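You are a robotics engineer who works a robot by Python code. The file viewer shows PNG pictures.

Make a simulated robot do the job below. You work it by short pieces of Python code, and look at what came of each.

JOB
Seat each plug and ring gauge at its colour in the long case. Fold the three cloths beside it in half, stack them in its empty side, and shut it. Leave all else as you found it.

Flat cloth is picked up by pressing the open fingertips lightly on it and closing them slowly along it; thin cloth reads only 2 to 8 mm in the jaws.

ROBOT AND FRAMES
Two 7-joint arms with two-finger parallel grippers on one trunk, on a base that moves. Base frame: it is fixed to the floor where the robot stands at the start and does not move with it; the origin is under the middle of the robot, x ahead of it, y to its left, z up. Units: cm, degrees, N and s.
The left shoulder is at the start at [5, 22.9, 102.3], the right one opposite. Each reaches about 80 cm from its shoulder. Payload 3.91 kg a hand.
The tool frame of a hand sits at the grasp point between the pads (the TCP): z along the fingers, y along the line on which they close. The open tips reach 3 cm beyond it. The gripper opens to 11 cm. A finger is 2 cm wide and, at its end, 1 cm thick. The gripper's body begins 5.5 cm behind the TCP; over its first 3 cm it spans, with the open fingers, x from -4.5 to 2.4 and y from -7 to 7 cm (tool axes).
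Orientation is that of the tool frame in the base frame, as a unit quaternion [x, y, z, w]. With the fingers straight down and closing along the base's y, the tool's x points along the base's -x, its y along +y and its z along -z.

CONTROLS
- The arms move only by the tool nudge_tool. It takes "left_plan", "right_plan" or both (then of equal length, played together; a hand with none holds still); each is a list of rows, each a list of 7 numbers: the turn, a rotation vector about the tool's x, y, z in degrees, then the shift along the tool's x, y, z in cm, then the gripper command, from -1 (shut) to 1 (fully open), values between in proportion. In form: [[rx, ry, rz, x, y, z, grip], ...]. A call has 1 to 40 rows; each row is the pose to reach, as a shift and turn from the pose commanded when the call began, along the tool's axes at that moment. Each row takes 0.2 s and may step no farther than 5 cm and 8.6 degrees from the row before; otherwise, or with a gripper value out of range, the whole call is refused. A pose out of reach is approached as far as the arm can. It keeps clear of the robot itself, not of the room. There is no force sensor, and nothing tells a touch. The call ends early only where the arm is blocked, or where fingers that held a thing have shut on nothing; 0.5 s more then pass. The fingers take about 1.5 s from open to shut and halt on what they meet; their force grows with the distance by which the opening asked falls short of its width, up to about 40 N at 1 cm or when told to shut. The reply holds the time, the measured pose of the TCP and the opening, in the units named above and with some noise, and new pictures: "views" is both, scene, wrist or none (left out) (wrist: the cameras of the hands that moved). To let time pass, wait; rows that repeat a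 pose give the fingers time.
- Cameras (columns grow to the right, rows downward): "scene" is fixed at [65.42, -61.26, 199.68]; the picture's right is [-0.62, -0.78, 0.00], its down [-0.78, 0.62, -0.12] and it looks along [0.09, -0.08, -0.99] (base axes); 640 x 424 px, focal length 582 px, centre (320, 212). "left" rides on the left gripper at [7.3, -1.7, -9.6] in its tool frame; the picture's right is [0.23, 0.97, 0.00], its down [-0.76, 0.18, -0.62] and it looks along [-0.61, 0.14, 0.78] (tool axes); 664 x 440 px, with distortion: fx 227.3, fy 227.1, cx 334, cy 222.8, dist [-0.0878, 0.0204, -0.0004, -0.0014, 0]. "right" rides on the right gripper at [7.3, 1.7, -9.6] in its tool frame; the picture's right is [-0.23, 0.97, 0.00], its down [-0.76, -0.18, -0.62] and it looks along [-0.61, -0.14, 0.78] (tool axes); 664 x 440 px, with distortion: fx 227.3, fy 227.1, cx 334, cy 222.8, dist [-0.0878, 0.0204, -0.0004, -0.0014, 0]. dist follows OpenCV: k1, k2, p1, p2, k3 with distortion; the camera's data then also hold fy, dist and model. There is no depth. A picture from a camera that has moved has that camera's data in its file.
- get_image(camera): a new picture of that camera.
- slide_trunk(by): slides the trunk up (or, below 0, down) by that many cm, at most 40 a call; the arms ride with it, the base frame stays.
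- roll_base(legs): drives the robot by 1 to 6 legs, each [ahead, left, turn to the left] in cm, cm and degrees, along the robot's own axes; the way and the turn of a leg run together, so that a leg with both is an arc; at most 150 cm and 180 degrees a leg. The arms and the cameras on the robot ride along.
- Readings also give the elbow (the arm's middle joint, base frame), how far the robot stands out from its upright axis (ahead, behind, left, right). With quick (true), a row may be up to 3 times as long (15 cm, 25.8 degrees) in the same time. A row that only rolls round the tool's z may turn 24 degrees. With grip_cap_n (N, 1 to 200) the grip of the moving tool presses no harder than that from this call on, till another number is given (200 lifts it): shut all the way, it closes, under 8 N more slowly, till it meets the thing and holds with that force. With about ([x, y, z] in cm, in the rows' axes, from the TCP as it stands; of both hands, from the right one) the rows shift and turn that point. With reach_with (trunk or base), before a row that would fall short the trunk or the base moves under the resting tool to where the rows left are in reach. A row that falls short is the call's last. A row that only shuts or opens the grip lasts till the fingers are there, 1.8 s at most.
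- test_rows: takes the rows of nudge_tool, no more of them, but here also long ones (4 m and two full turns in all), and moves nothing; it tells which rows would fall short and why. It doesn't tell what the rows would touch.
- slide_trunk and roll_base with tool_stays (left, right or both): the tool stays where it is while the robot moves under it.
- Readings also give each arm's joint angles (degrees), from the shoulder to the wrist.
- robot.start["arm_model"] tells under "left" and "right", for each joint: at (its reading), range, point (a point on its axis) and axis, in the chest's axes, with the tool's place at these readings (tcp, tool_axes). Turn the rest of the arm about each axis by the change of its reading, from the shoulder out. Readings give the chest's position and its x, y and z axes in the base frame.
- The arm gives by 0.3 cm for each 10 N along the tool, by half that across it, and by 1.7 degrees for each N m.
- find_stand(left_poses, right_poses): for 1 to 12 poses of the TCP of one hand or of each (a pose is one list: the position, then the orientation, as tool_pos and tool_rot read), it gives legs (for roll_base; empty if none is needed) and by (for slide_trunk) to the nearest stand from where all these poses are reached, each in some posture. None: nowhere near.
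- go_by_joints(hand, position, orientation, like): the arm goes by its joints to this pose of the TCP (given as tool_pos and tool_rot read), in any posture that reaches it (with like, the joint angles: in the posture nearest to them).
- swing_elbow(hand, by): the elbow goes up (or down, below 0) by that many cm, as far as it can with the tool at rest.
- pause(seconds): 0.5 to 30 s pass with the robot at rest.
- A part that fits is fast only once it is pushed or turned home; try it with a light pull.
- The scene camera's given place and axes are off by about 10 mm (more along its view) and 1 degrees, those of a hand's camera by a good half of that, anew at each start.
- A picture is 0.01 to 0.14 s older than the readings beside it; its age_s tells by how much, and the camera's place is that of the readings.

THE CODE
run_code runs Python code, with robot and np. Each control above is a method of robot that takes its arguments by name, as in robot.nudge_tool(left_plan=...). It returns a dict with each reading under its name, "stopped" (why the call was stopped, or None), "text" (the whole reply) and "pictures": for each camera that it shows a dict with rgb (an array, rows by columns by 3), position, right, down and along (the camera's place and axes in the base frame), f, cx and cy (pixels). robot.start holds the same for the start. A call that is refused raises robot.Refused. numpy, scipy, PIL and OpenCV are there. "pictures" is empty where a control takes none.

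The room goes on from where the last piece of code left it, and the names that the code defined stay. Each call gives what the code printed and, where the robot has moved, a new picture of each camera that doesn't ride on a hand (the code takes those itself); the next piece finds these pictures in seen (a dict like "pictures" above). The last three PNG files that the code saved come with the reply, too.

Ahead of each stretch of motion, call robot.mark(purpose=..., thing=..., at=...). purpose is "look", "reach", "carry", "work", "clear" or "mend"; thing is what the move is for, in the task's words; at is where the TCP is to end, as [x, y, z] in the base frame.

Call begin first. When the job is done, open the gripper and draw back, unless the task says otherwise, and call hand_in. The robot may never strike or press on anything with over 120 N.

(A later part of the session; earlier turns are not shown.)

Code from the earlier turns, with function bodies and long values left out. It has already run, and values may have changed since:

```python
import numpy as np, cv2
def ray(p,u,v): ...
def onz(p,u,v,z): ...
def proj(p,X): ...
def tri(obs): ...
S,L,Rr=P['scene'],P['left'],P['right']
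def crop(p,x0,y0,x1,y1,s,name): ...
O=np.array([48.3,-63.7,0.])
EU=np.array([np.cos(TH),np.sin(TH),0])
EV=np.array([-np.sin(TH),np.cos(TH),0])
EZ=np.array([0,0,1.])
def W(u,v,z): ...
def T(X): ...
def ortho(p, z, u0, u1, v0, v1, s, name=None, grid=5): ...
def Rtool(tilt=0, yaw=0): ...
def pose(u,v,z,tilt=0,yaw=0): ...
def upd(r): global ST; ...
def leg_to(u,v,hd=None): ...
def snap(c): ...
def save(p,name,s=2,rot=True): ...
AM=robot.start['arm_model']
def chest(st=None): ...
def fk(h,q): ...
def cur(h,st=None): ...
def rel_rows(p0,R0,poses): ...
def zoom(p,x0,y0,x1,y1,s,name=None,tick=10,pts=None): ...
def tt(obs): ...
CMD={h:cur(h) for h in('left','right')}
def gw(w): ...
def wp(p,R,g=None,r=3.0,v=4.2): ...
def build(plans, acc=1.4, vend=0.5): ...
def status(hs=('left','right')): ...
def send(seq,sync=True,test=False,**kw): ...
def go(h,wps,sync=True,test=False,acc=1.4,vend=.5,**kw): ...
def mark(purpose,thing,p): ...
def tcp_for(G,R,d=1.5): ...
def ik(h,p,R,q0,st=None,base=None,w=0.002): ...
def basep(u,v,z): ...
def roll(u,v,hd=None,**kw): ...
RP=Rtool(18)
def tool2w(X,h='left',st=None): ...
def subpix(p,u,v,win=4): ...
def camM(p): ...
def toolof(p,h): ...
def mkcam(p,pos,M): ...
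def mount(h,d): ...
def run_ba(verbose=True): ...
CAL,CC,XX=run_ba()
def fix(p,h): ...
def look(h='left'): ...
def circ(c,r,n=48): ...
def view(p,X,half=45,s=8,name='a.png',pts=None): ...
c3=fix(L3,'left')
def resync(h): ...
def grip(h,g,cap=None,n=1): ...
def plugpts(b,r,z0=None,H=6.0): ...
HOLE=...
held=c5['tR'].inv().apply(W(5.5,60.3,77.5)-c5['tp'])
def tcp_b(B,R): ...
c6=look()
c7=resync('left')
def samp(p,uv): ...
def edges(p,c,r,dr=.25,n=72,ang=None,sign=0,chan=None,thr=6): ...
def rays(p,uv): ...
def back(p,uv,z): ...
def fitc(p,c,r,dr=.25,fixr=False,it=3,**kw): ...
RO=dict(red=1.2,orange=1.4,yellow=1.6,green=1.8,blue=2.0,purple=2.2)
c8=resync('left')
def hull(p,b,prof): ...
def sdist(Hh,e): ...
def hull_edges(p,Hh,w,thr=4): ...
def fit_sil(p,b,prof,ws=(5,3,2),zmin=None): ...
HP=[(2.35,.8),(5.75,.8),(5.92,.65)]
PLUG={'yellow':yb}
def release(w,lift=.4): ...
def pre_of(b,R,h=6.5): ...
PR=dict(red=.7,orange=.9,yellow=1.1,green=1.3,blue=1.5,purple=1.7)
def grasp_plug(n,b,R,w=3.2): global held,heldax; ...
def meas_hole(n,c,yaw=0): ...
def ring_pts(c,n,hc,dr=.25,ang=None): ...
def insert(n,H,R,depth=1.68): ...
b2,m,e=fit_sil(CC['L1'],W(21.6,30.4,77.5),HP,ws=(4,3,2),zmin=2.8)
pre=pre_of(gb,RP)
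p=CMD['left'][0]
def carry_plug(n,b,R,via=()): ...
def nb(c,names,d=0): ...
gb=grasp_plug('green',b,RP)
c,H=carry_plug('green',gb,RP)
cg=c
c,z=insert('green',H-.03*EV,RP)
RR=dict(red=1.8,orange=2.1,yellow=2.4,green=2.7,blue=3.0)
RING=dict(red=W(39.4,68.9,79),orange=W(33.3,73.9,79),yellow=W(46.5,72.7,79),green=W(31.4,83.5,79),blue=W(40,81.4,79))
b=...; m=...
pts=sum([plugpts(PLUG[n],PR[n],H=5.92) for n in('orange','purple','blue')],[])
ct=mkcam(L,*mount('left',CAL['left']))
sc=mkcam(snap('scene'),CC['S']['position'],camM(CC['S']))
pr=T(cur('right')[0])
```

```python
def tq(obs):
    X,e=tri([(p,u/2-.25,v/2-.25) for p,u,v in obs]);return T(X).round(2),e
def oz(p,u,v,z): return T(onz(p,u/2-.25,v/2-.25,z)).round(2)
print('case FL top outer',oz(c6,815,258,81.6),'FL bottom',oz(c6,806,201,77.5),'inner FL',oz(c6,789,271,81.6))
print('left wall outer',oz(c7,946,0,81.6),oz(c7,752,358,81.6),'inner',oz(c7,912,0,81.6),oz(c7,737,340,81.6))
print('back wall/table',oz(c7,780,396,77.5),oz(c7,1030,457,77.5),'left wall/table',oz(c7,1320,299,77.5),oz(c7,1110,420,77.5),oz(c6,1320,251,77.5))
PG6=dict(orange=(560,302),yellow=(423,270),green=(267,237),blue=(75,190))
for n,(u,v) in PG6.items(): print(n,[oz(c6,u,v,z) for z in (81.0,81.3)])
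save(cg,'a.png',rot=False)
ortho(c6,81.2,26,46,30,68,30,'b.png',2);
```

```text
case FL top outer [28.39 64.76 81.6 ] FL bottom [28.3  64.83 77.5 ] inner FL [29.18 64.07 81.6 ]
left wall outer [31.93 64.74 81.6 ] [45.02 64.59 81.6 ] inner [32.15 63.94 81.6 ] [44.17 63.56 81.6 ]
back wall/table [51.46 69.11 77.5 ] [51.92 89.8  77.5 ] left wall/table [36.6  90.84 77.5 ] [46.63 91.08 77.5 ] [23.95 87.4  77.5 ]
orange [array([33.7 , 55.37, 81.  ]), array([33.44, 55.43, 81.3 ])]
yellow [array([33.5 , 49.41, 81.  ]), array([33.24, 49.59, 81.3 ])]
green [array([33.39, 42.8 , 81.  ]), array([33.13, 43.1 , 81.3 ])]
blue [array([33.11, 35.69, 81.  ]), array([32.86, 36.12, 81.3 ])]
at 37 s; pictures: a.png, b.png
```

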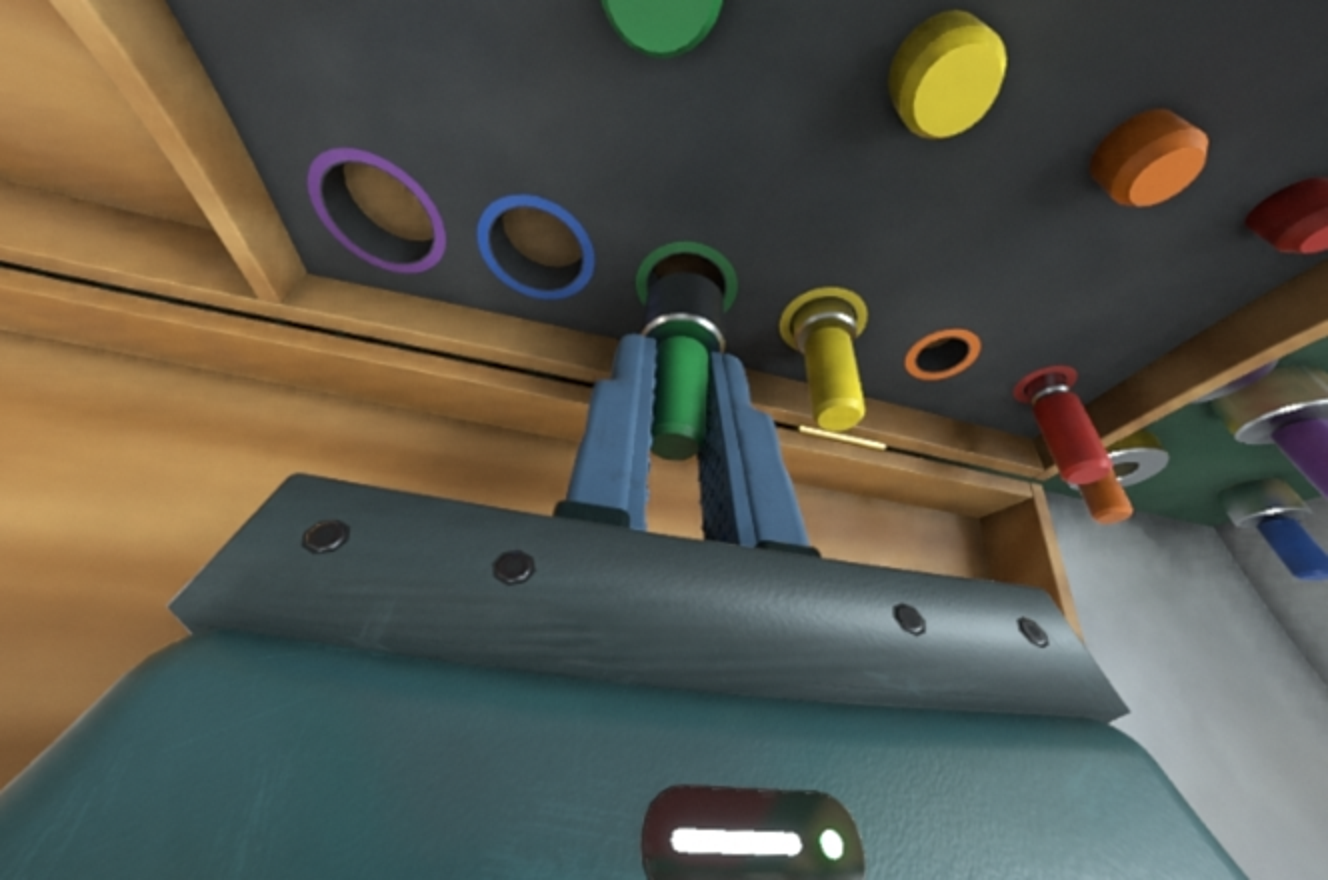

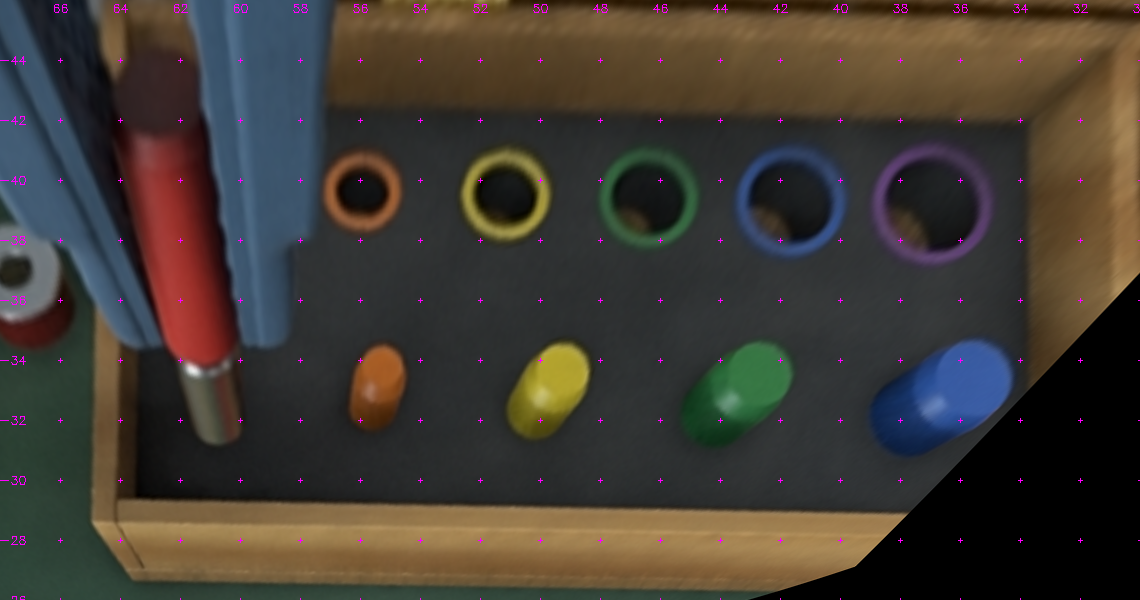

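```python
def boxpts(x0,x1,y0,y1,z0,z1,s=.5):
    g=[np.linspace(a,b,max(2,int((b-a)/s)+1)) for a,b in((x0,x1),(y0,y1),(z0,z1))]
    Pp=np.stack(np.meshgrid(*g,indexing='ij'),-1).reshape(-1,3)
    m=np.zeros(len(Pp),bool)
    for k in range(3): m|=(Pp[:,k]==g[k][0])|(Pp[:,k]==g[k][-1])
    return Pp[m]
def handpts(w,h='left'):
    sg=1 if h=='left' else -1;D={}
    f=np.vstack([boxpts(-1,1,w/2,w/2+1,.5,3,.33),boxpts(-1.1,1.1,w/2,w/2+1.65,-5.5,.6)])
    D['finger']=np.vstack([f,f*[1,-1,1]])
    D['body']=np.vstack([boxpts(-2.4,2.4,-5.6,5.6,-13,-5.5,.8),boxpts(-4.5,-2.4,-1.8,1.8,-10,-5.5,.8)])
    D['cam']=boxpts(6.3,10.7,-3.6,0.2,-13,-8.3,.8)*[1,sg,1]
    a=np.linspace(0,2*np.pi,24);D['wrist']=np.vstack([np.stack([4.6*np.cos(a),4.6*np.sin(a),a*0+z],1) for z in np.arange(-23,-12,1.5)])
    return D
def TT(X): X=X-O;return np.stack([X@EU,X@EV,X[:,2]],1)
BOX={'front':(28.0,29.0,0.3,64.8,77,81.6),'leftw':(28.2,46.2,63.9,64.8,77,81.6),'div':(28,46,30.9,31.8,77,81.6),'backw':(45.3,46.2,.3,64.8,77,81.6),'rightw':(27.6,46,.3,1.4,77,81.6),
'insert':(29,45.3,31.8,63.9,77,79.8),'lidL':(46.2,51,63.9,64.8,81.6,99.7),'lidR':(45.8,51,.3,1.5,81.6,99.7),'lidtop':(46,51,.3,64.8,98.6,99.8),'lidback':(49.3,51,.3,64.8,81.6,99.7),'wallB':(51.6,99,-99,199,0,300),'wallL':(8,99,90.7,199,0,300),'door':(-99,8,92,199,0,300),'handle':(-6,10,88,95,90,94),'table':(0,52,0,91,70,77.5)}
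CYL={}
def setplug(n,b): t=T(b);CYL['P'+n]=[(t[0],t[1],PR[n],t[2],t[2]+2.2),(t[0],t[1],.8,t[2],t[2]+5.95)]
def setring(n,top): t=T(top);CYL['R'+n]=[(t[0],t[1],RR[n],t[2]-1.5,t[2])]
for n in('red','yellow','green'): setplug(n,HOLE[n]-[0,0,1.4])
for n in('orange','purple','blue'): setplug(n,PLUG[n])
RING=dict(red=W(39.42,68.95,79),orange=W(33.25,73.92,79),yellow=W(46.6,72.65,79),green=W(31.45,83.65,79),blue=W(40.04,81.45,79))
for n in RING: setring(n,RING[n])
def clear(poses,skip=(),h='left',top=4):
    res={}
    for p,R,g in poses:
        for part,Pp in handpts(max(5.5*(g+1),1.5),h).items():
            X=TT(p+R.apply(Pp))
            for n,b in BOX.items():
                if n in skip: continue
                q=np.maximum(np.array(b[::2])-X,X-np.array(b[1::2]));d=(np.linalg.norm(np.maximum(q,0),axis=1)+np.minimum(q.max(1),0)).min()
                res[part,n]=min(res.get((part,n),99),d)
            for n,cs in CYL.items():
                if n in skip: continue
                for u,v,r,z0,z1 in cs:
                    q=np.stack([np.hypot(X[:,0]-u,X[:,1]-v)-r,np.maximum(z0-X[:,2],X[:,2]-z1)],1);d=(np.linalg.norm(np.maximum(q,0),axis=1)+np.minimum(q.max(1),0)).min()
                    res[part,n]=min(res.get((part,n),99),d)
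    return [(k[0]+'/'+k[1],round(float(v),2)) for k,v in sorted(res.items(),key=lambda kv:kv[1])[:top]]
def reach(p,R,h='left'):
    c,A=chest();sh=c+A@np.array(AM[h]['point'][1]);return round(float(np.linalg.norm(p-R.apply([0,0,19])-sh)),1)
for n,opts in dict(purple=[(18,0),(22,10),(22,20)],orange=[(18,0),(25,0),(28,0),(28,10)],blue=[(25,30),(30,30),(30,40),(35,35),(35,45)]).items():
    for t,y in opts:
        R=Rtool(t,y);g=tcp_for(PLUG[n]+[0,0,4.3],R)
        yh=0 if n=='orange' else -15
        Rh=Rtool(t,yh);gh=tcp_for(HOLE[n]+[0,0,2.9],Rh)
        print(n,t,y,reach(g,R),reach(g+[0,0,7],R),clear([(g+[0,0,z],R,gw(3)) for z in(0,3.5,7)],skip=('P'+n,'Ppurple') if n=='blue' else('P'+n,),top=3),'| hole',reach(gh,Rh),clear([(gh+[0,0,z],Rh,gw(3)) for z in(0,3,6)],top=3))
```

```text
purple 18 0 54.0 54.3 [('finger/Rred', 1.38), ('finger/Rblue', 2.13), ('finger/table', 2.56)] | hole 56.0 [('finger/div', 0.22), ('finger/insert', 1.16), ('finger/backw', 1.91)]
purple 22 10 52.4 52.7 [('finger/Rred', 1.42), ('finger/Rblue', 2.22), ('finger/table', 2.53)] | hole 54.7 [('finger/div', 0.22), ('finger/insert', 1.13), ('finger/backw', 1.84)]
purple 22 20 52.3 52.6 [('finger/Rred', 1.58), ('finger/Rblue', 2.28), ('finger/Ryellow', 2.5)] | hole 54.7 [('finger/div', 0.22), ('finger/insert', 1.13), ('finger/backw', 1.84)]
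orange 18 0 56.9 57.2 [('finger/leftw', 0.38), ('finger/backw', 0.38), ('finger/lidL', 0.38)] | hole 52.3 [('finger/insert', 1.16), ('finger/Pred', 1.2), ('finger/Pyellow', 1.41)]
orange 25 0 54.7 54.9 [('finger/leftw', 0.38), ('finger/backw', 0.38), ('finger/lidL', 0.38)] | hole 50.0 [('finger/insert', 1.12), ('finger/Pred', 1.2), ('finger/Pyellow', 1.41)]
orange 28 0 53.7 53.9 [('finger/leftw', 0.38), ('finger/backw', 0.38), ('finger/lidL', 0.38)] | hole 49.1 [('finger/insert', 1.11), ('finger/Pred', 1.2), ('finger/Pyellow', 1.41)]
orange 28 10 53.6 53.7 [('finger/lidL', 0.1), ('finger/leftw', 0.24), ('finger/backw', 0.39)] | hole 49.1 [('finger/insert', 1.11), ('finger/Pred', 1.2), ('finger/Pyellow', 1.41)]
blue 25 30 61.8 62.0 [('body/wallL', 0.85), ('finger/wallB', 1.94), ('finger/wallL', 2.28)] | hole 52.1 [('finger/insert', 1.12), ('finger/Pgreen', 1.16), ('finger/backw', 1.75)]
blue 30 30 60.3 60.4 [('body/wallL', 1.17), ('finger/wallB', 1.87), ('finger/wallL', 2.33)] | hole 50.6 [('finger/insert', 1.1), ('finger/Pgreen', 1.16), ('finger/backw', 1.7)]
blue 30 40 60.7 60.8 [('finger/wallB', 1.68), ('body/wallL', 1.94), ('body/wallB', 2.01)] | hole 50.6 [('finger/insert', 1.1), ('finger/Pgreen', 1.16), ('finger/backw', 1.7)]
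blue 35 35 59.0 59.0 [('finger/wallB', 1.71), ('body/wallL', 1.9), ('finger/wallL', 2.3)] | hole 49.1 [('finger/insert', 1.1), ('finger/Pgreen', 1.16), ('finger/backw', 1.67)]
blue 35 45 59.7 59.7 [('finger/wallB', 1.56), ('body/wallB', 2.01), ('finger/wallL', 2.36)] | hole 49.1 [('finger/insert', 1.1), ('finger/Pgreen', 1.16), ('finger/backw', 1.67)]
at 37 s; pictures: none, as the robot has not moved
```

```python
print('divider',oz(cg,283,300,81.6),oz(cg,90,0,81.6),oz(cg,305,272,79.8),'back inner',oz(cg,600,372,81.6))
def checked(wps,skip=(),lim=.15,h='left',**kw):
    seq=build({h:wps});cl=clear(seq[h],skip,h);print('clear',cl)
    assert cl[0][1]>lim
    r=robot.test_rows(**{h+'_plan':rel_rows(*CMD[h],seq[h][:40])});assert 'short' not in r['text'],r['text']
    return send(seq,**kw)
def to_plug(prev,n,R,extra=()):
    pre=pre_of(PLUG[n],R);p,R0=CMD['left']
    mark('reach',n+' plug gauge',pre)
    checked([wp(p+[0,0,6.5]-2.0*EU,R0,r=3)]+list(extra)+[wp(pre,R,gw(3.3))],skip=(prev,))
    c=resync('left');status(['left'])
    b,m,e=fit_sil(c,PLUG[n],HP,ws=(8,4,2),zmin=2.6);print(T(b).round(2),round(m,2))
    view(c,b+[0,0,3],60,8,pts=plugpts(b,PR[n],H=5.92));return c,b
mark('clear','green plug gauge',CMD['left'][0]+[0,0,5]);release(3.0)
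R=Rtool(20)
c,b=to_plug('Pgreen','purple',R);cpp=c;save(c,'b.png',rot=False)
```

```text
divider [44.24 31.42 81.6 ] [36.44 31.4  81.6 ] [44.42 31.19 79.8 ] back inner [44.87 42.95 81.6 ]
clear [('finger/Pyellow', 1.38), ('finger/insert', 2.6), ('finger/Pred', 2.83), ('finger/Ppurple', 3.09)]
left tcp [39.66 74.12 89.57] zax [ 0.338 -0.007 -0.941] yax [ 0.005  1.    -0.006] w 3.33 elbow [  4.  79. 108.] q [107.2, 49.8, -110.5, 64.9, 98.7, -68.8, 13.4]
t 41.0 base [-21.7  33.8   0. ] -17.3 chest z 102.28 out [64.0, 30.0, 52.0, 57.0] stopped None
[39.89 73.91 77.5 ] 0.27
at 41 s; pictures: scene, a.png, b.png
```

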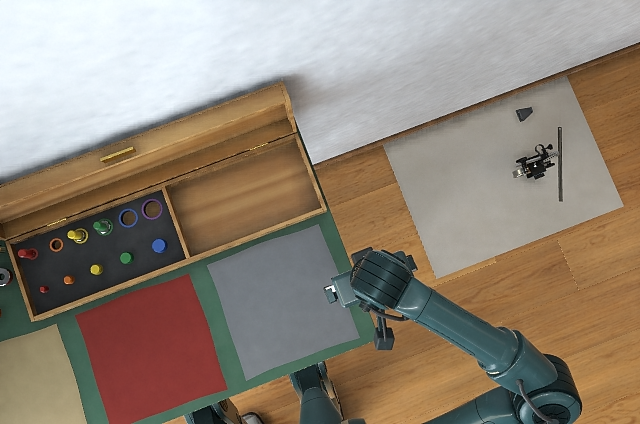

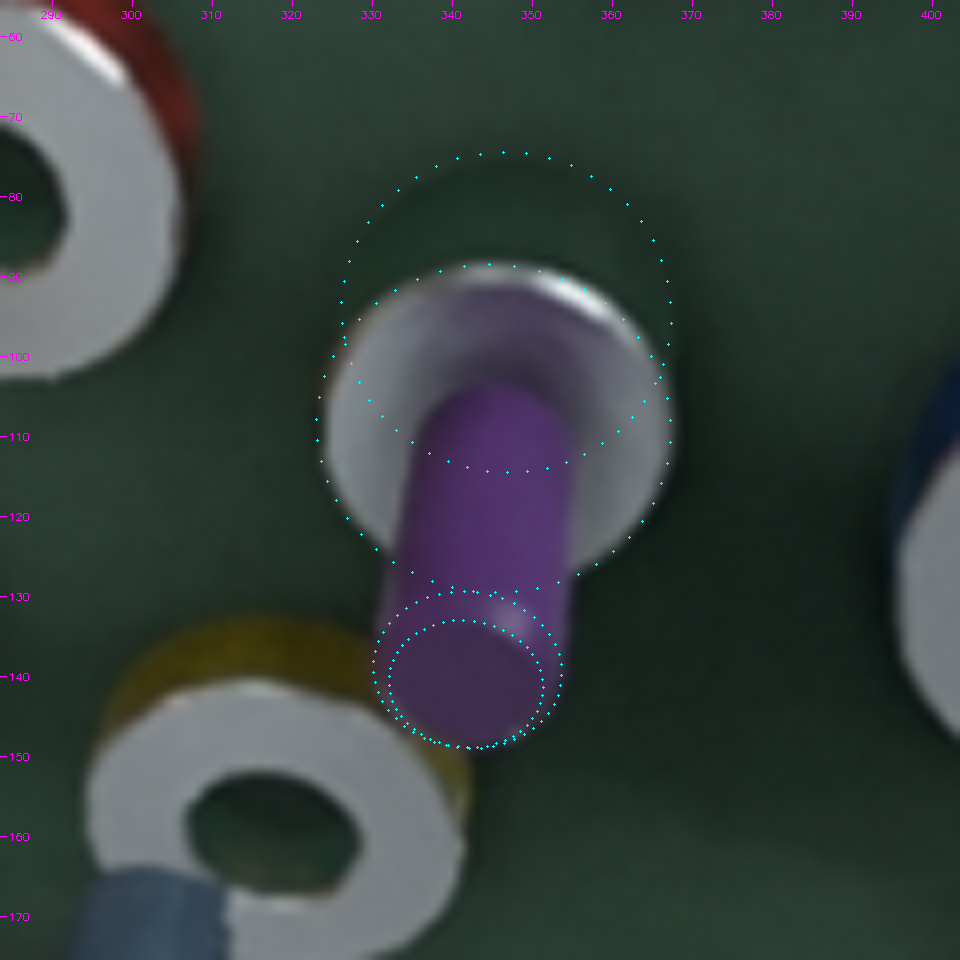

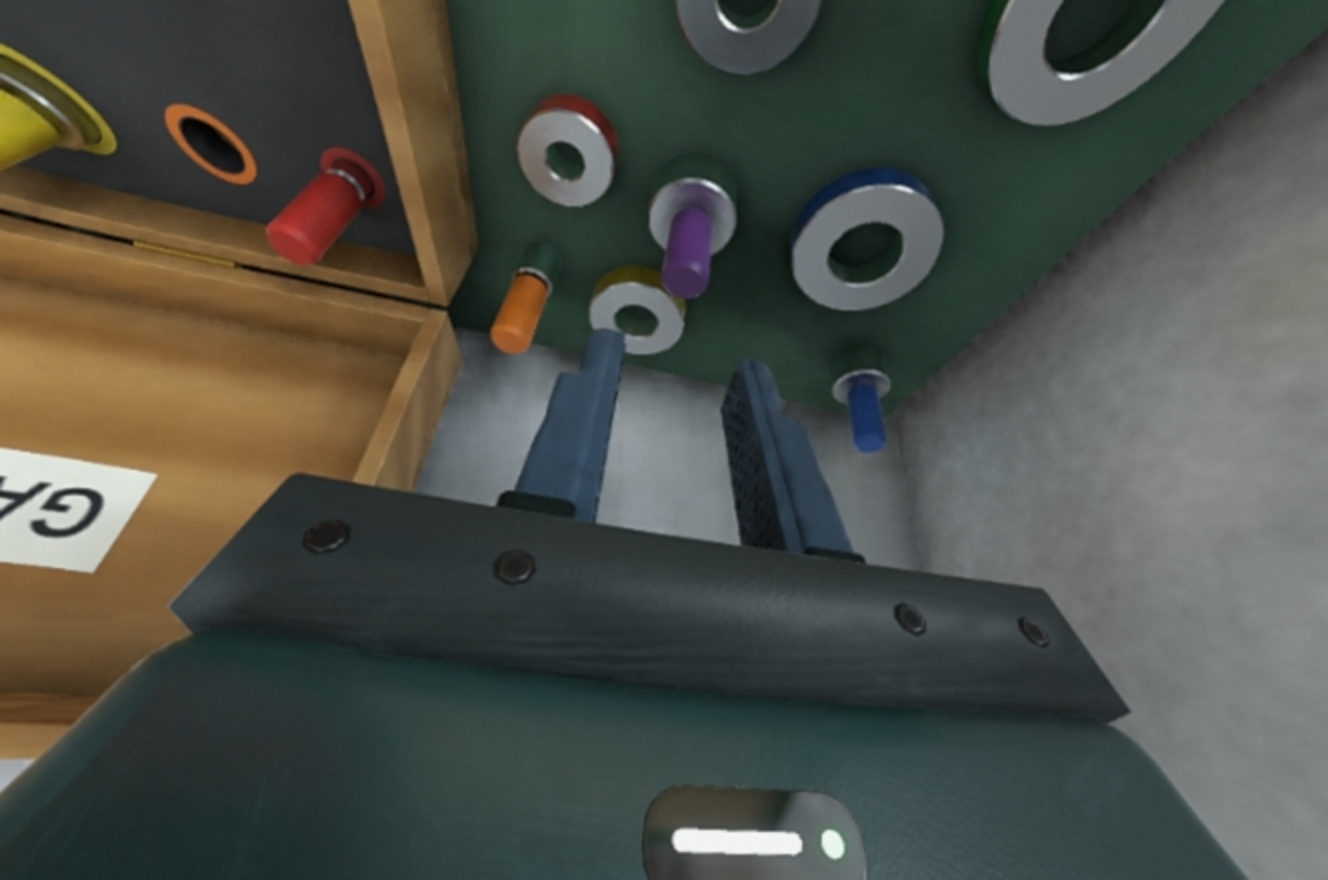

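```python
BOX['div']=(28,46,30.6,31.5,77,81.6)
pb=grasp_plug('purple',b,R);del CYL['Ppurple']
HOLE['purple']=W(41.5,34.9,79.8);HOLE['blue']=W(41.52,40.15,79.8)
def carry_plug(n,b,R,R2=None,back=2.5):
    R2=R2 or R;H=HOLE[n];mark('carry',n+' plug gauge',tcp_b(H-[0,0,1.4],R2))
    checked([wp(tcp_b(b+[0,0,4],R),R,r=1.5,v=2.5),wp(tcp_b(b+[0,0,9]-back*EU,R),R,r=3),wp(tcp_b(H+[0,0,6.7]-1.0*EU,R2),R2,r=3),wp(tcp_b(H+[0,0,1.0],R2),R2,v=2.5)])
    c=resync('left');return c,meas_hole(n,c)
c,H=carry_plug('purple',pb,R);nb(c,['blue']);cph=c
```

```text
at grasp [39.89 73.94 77.5 ] 0.27 in tool [0.05 0.   1.48]
width 1.57
held [1.49 0.   5.47]
clear [('finger/div', 2.36), ('finger/Rred', 2.8), ('finger/backw', 3.31), ('finger/insert', 3.49)]
hole [41.55 35.01 79.8 ] 55 0.016 plug end [41.39 34.89 80.68] axis [-0.005 -0.002  1.   ]
  blue [41.56 40.16 79.8 ] 0.914 72 0.034
at 48 s; pictures: scene, b.png, a.png
```

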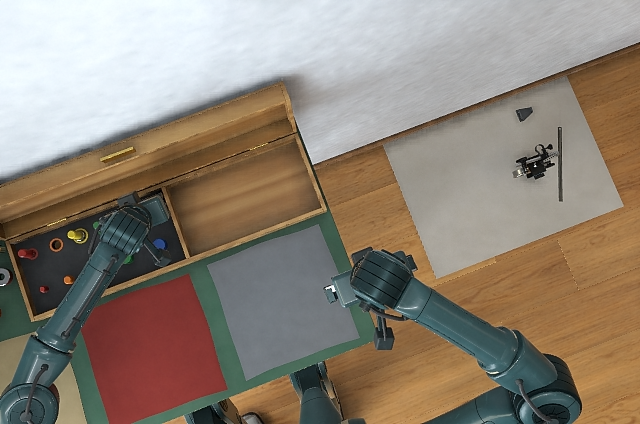

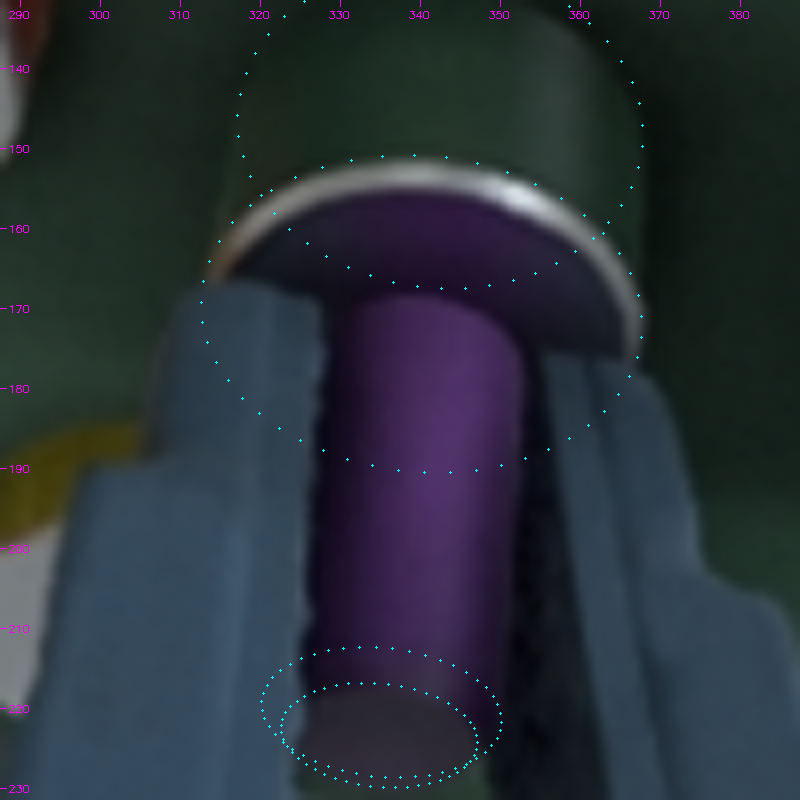

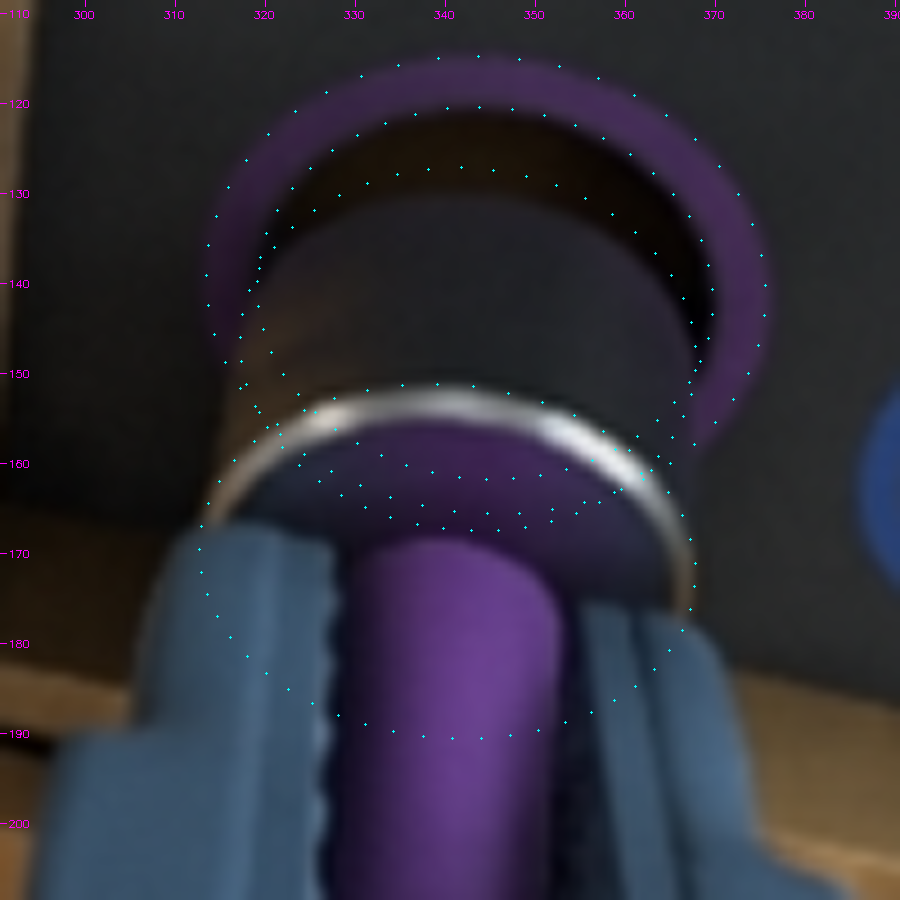

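```python
held=held+R.inv().apply(.15*EU-.03*EV)
c,z=insert('purple',H,R)
```

```text
left off [-0.05 -0.02  0.54] 0.37
plug end [41.52 35.01 78.59] rel hole [-0.04  0.   -1.21]
at 49 s; pictures: scene, a.png
```

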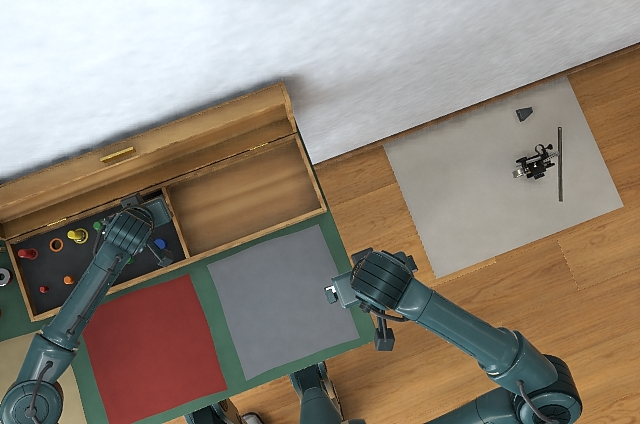

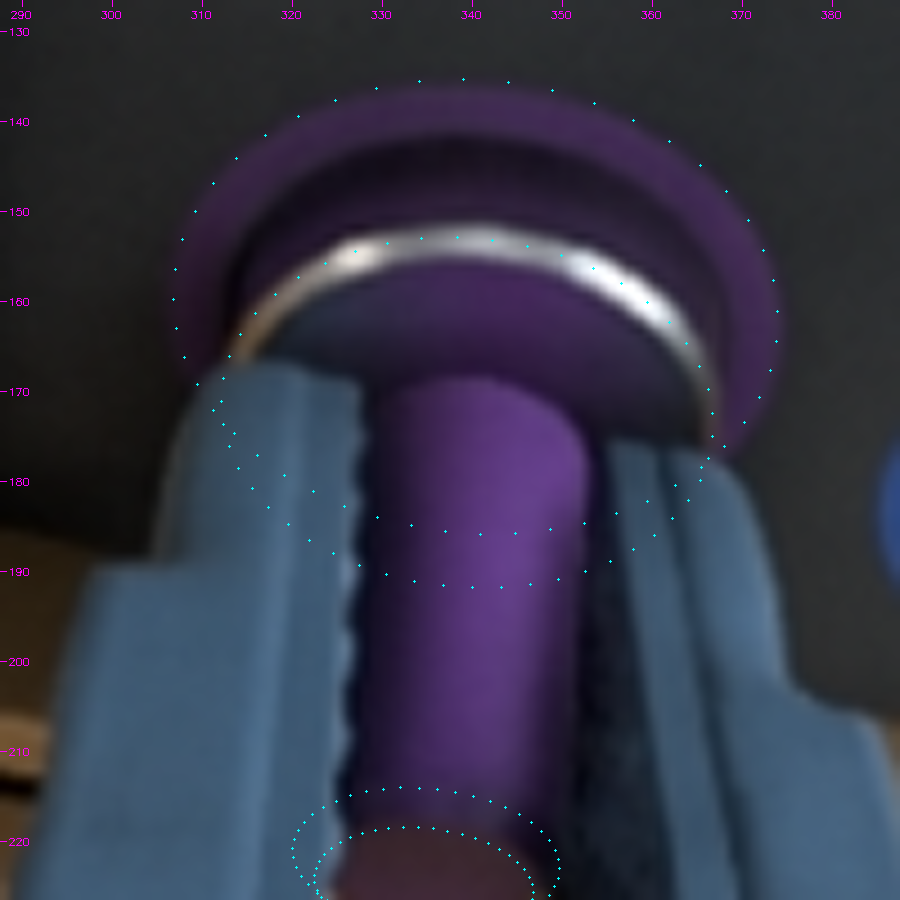

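```python
setplug('purple',H-[0,0,1.4])
b,m,e=fit_sil(cpp,PLUG['orange']+(W(39.89,73.93,77.5)-PLUG['purple']),HP,ws=(6,4,2),zmin=2.8);print('orange',T(b).round(2),m);PLUG['orange']=b;setplug('orange',b)
b,m,e=fit_sil(cpp,PLUG['blue']+(W(39.89,73.93,77.5)-PLUG['purple']),HP,ws=(6,4,2),zmin=2.8);print('blue',T(b).round(2),m);PLUG['blue']=b;setplug('blue',b)
print('case corner',oz(cpp,447,305,81.6),oz(cpp,378,0,81.6),'foot',oz(cpp,477,250,77.5),oz(cpp,447,0,77.5))
mark('clear','purple plug gauge',CMD['left'][0]+[0,0,5]);release(3.0)
R=Rtool(22)
c,b=to_plug('Ppurple','orange',R,extra=[wp(pre_of(PLUG['orange'],R)-3*EU-6*EV,R,r=4)]);cpo=c;save(c,'b.png',rot=False)
```

```text
orange [44.63 67.67 77.5 ] 0.08629954244934979
blue [46.56 85.12 77.5 ] 0.25668716825836635
case corner [45.11 64.42 81.6 ] [34.73 64.56 81.6 ] foot [45.2  64.38 77.5 ] [35.57 64.62 77.5 ]
clear [('finger/lidL', 0.23), ('body/lidL', 0.53), ('body/lidtop', 1.12), ('finger/div', 1.28)]
left tcp [44.1  67.69 89.77] zax [ 0.374 -0.003 -0.927] yax [ 0.003  1.    -0.002] w 3.33 elbow [  8.  74. 108.] q [105.2, 38.4, -110.6, 57.2, 99.6, -66.2, 17.6]
t 53.0 base [-21.7  33.8   0. ] -17.3 chest z 102.25 out [68.0, 30.0, 47.0, 57.0] stopped None
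[44.85 67.69 77.5 ] 0.16
at 53 s; pictures: scene, a.png, b.png
```

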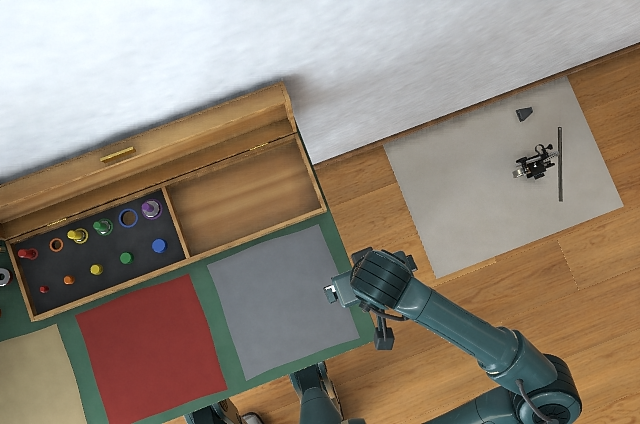

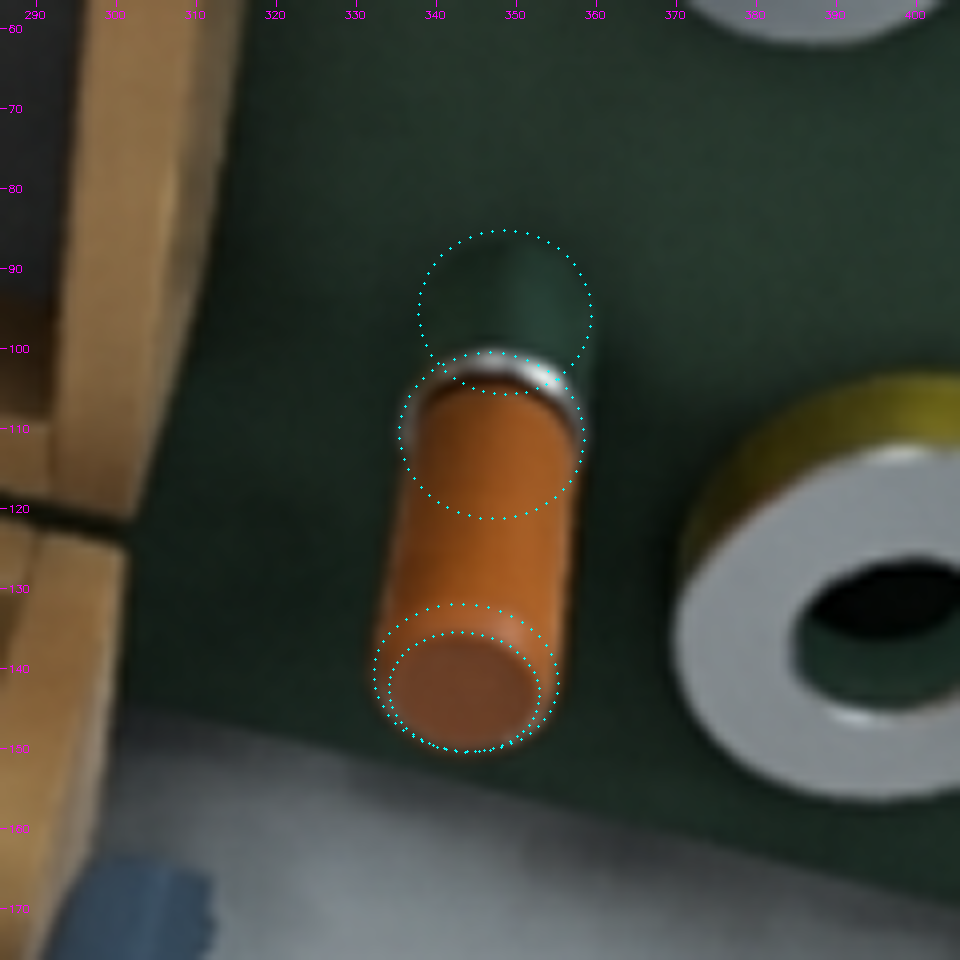

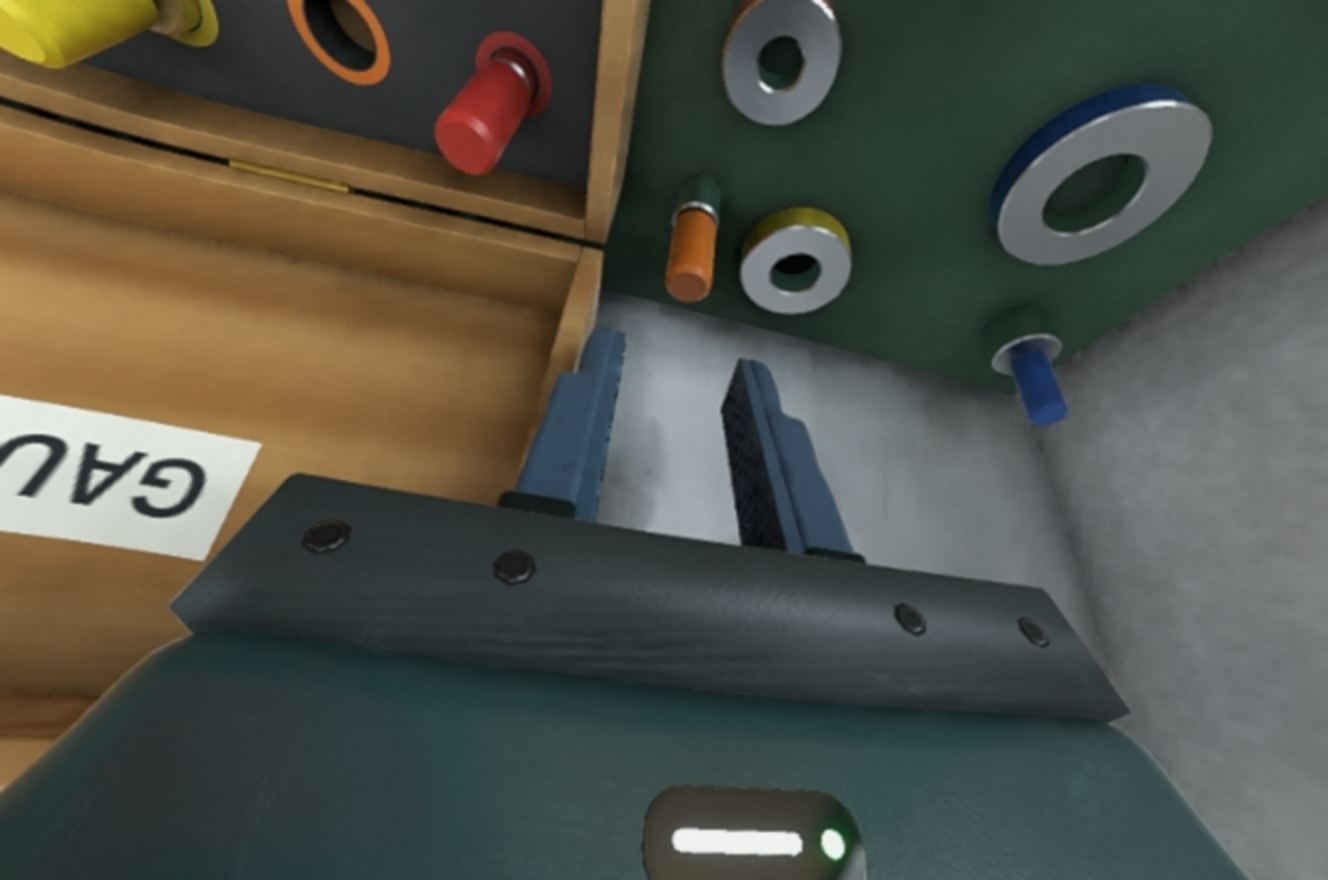

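```python
BOX['leftw']=(28.2,46.2,63.8,64.7,77,81.6);BOX['backw']=(45.2,46.2,.3,64.6,77,81.6);BOX['lidL']=(46.0,51,63.7,64.6,81.6,99.7)
ob=grasp_plug('orange',b,R,w=2.8);del CYL['Porange']
HOLE['orange']=W(41.53,55.8,79.8)
c,H=carry_plug('orange',ob,R,back=3);coh=c
```

```text
at grasp [44.78 67.66 77.5 ] 0.29 in tool [ 0.06 -0.02  1.49]
width 1.51
held [1.63 0.   5.42]
clear [('finger/lidL', 0.84), ('finger/leftw', 1.23), ('body/lidL', 1.26), ('finger/backw', 1.34)]
hole [41.58 55.83 79.8 ] 55 0.006 plug end [41.56 55.8  80.76] axis [-0.004 -0.002  1.   ]
at 58 s; pictures: scene, b.png, a.png
```

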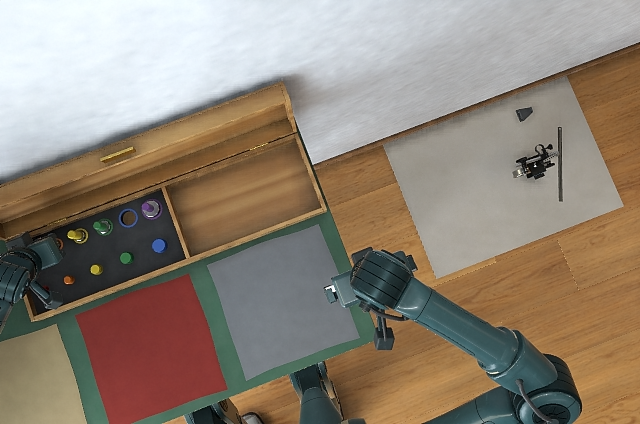

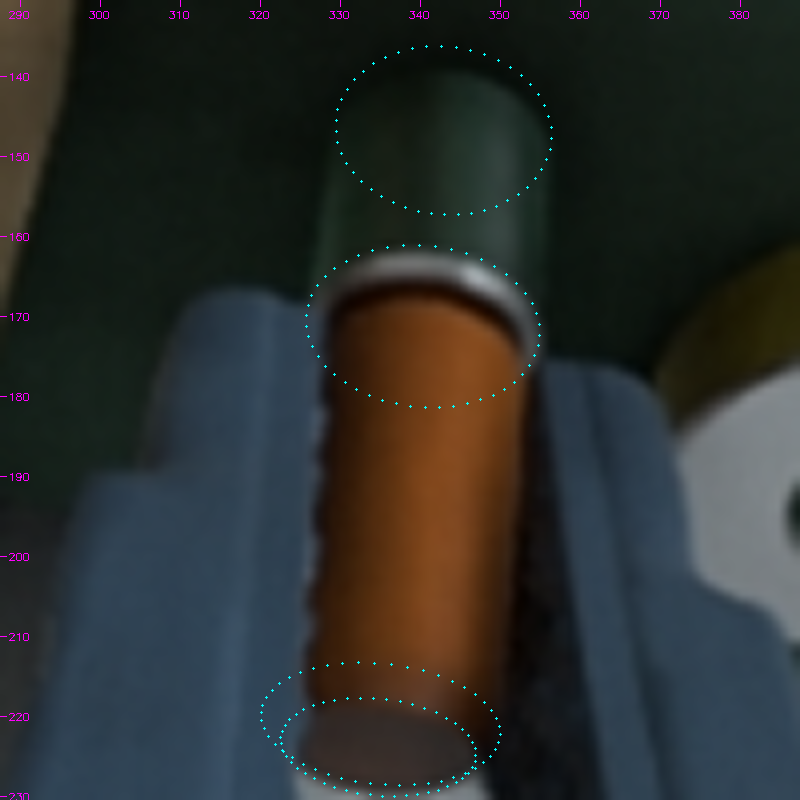

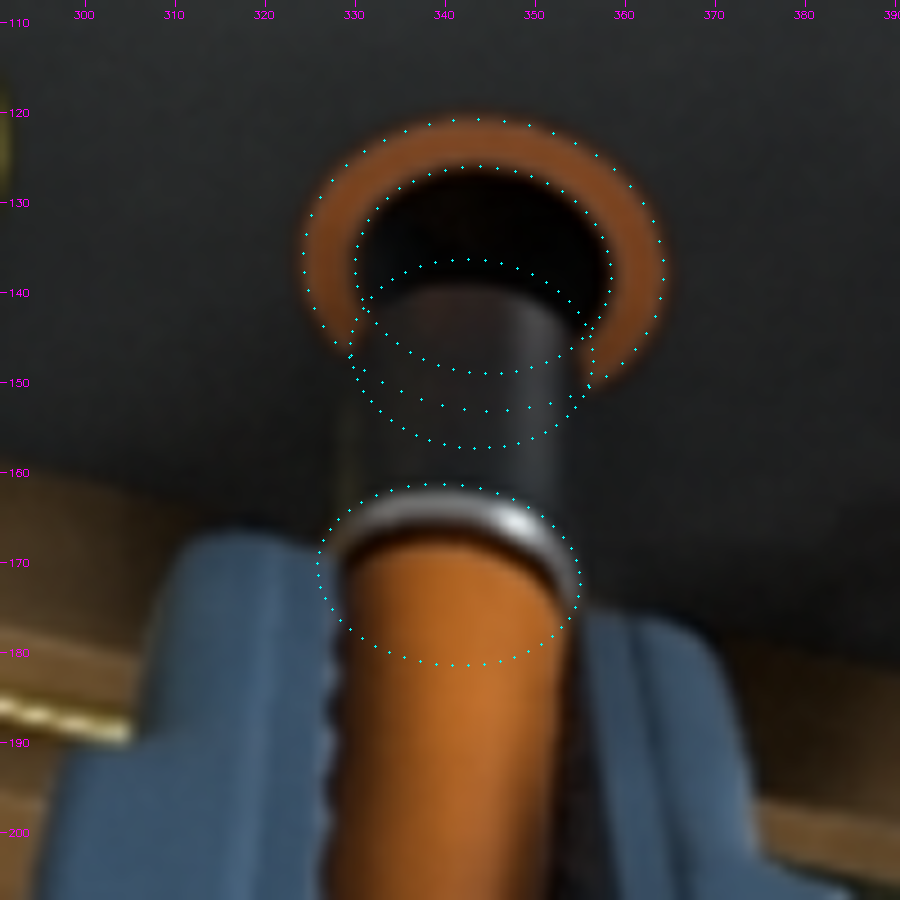

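```python
held=held+R.inv().apply(.22*EU-.13*EZ)
c,z=insert('orange',H,R)
```

```text
left off [-0.06  0.02  0.38] 0.35
plug end [41.54 55.83 78.43] rel hole [-0.04  0.01 -1.37]
at 60 s; pictures: scene, a.png
```

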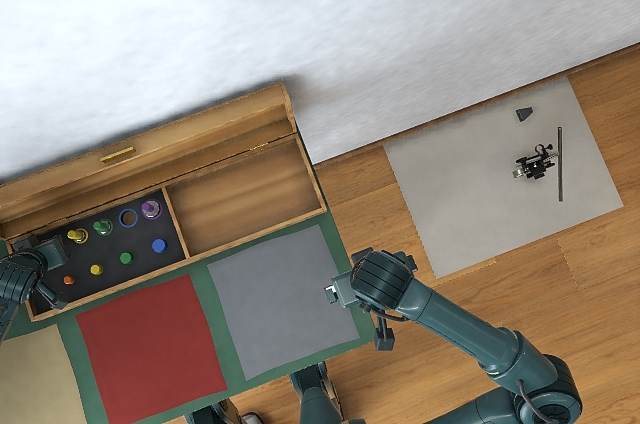

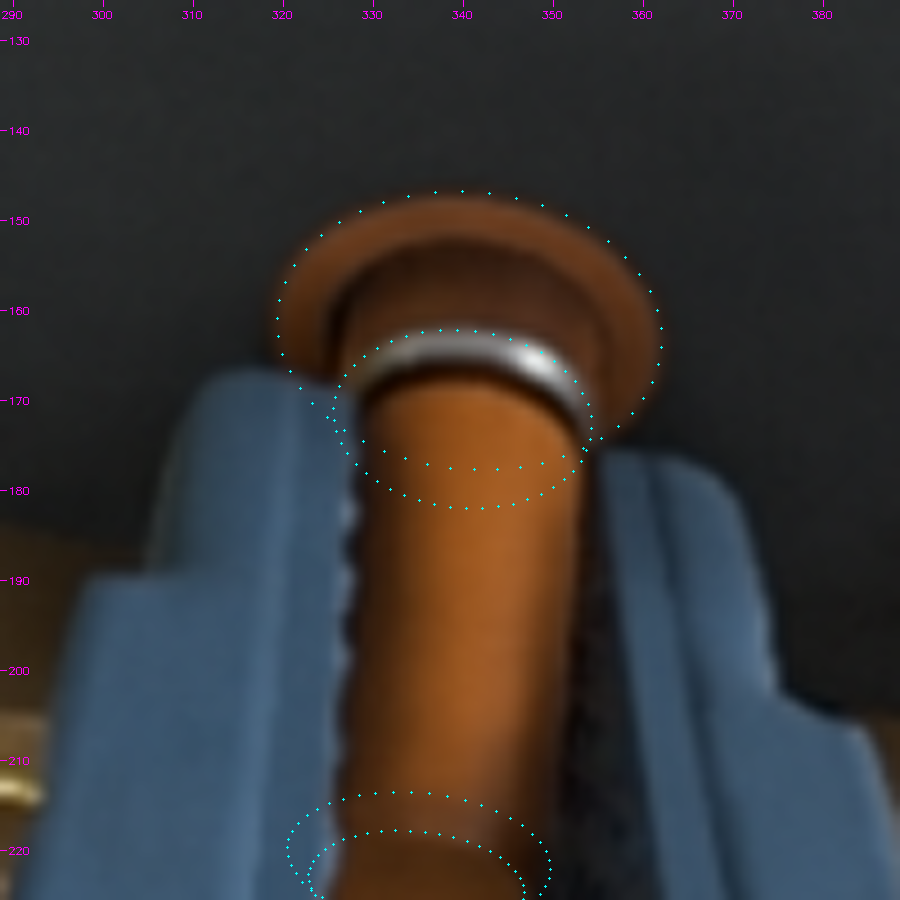

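```python
setplug('orange',H-[0,0,1.4])
b,m,e=fit_sil(cpo,W(47.0,85.3,77.35),HP,ws=(6,4,2),zmin=2.8);print('blue',T(b).round(2),m)
b2,m,e=fit_sil(cpp,W(46.8,85.3,77.35),HP,ws=(6,4,2),zmin=2.8);print('blue',T(b2).round(2),m)
PLUG['blue']=b2;setplug('blue',b2)
print('corner',oz(cpp,893,415,77.35),oz(cpp,1320,45,77.35),oz(cpp,720,381,77.35))
mark('clear','orange plug gauge',CMD['left'][0]+[0,0,5]);release(2.9)
R=Rtool(34,35)
c,b=to_plug('Porange','blue',R);cpb=c;save(c,'b.png',rot=False)
```

```text
blue [47.02 85.51 77.35] 0.19377002619538697
blue [46.77 85.27 77.35] 0.28412442708523455
corner [50.78 90.46 77.35] [30.61 91.14 77.35] [51.16 78.5  77.35]
clear [('finger/Pred', 1.59), ('finger/Pyellow', 1.69), ('finger/lidL', 1.78), ('body/wallL', 1.94)]
left tcp [46.06 84.79 89.52] zax [ 0.454  0.323 -0.831] yax [-0.574  0.819  0.004] w 3.22 elbow [  8.  75. 107.] q [102.1, 39.1, -116.7, 38.1, 90.8, -57.9, 37.3]
t 63.2 base [-21.7  33.8   0. ] -17.3 chest z 102.26 out [72.0, 30.0, 55.0, 57.0] stopped None
[46.62 85.47 77.35] 0.44
at 63 s; pictures: scene, a.png, b.png
```

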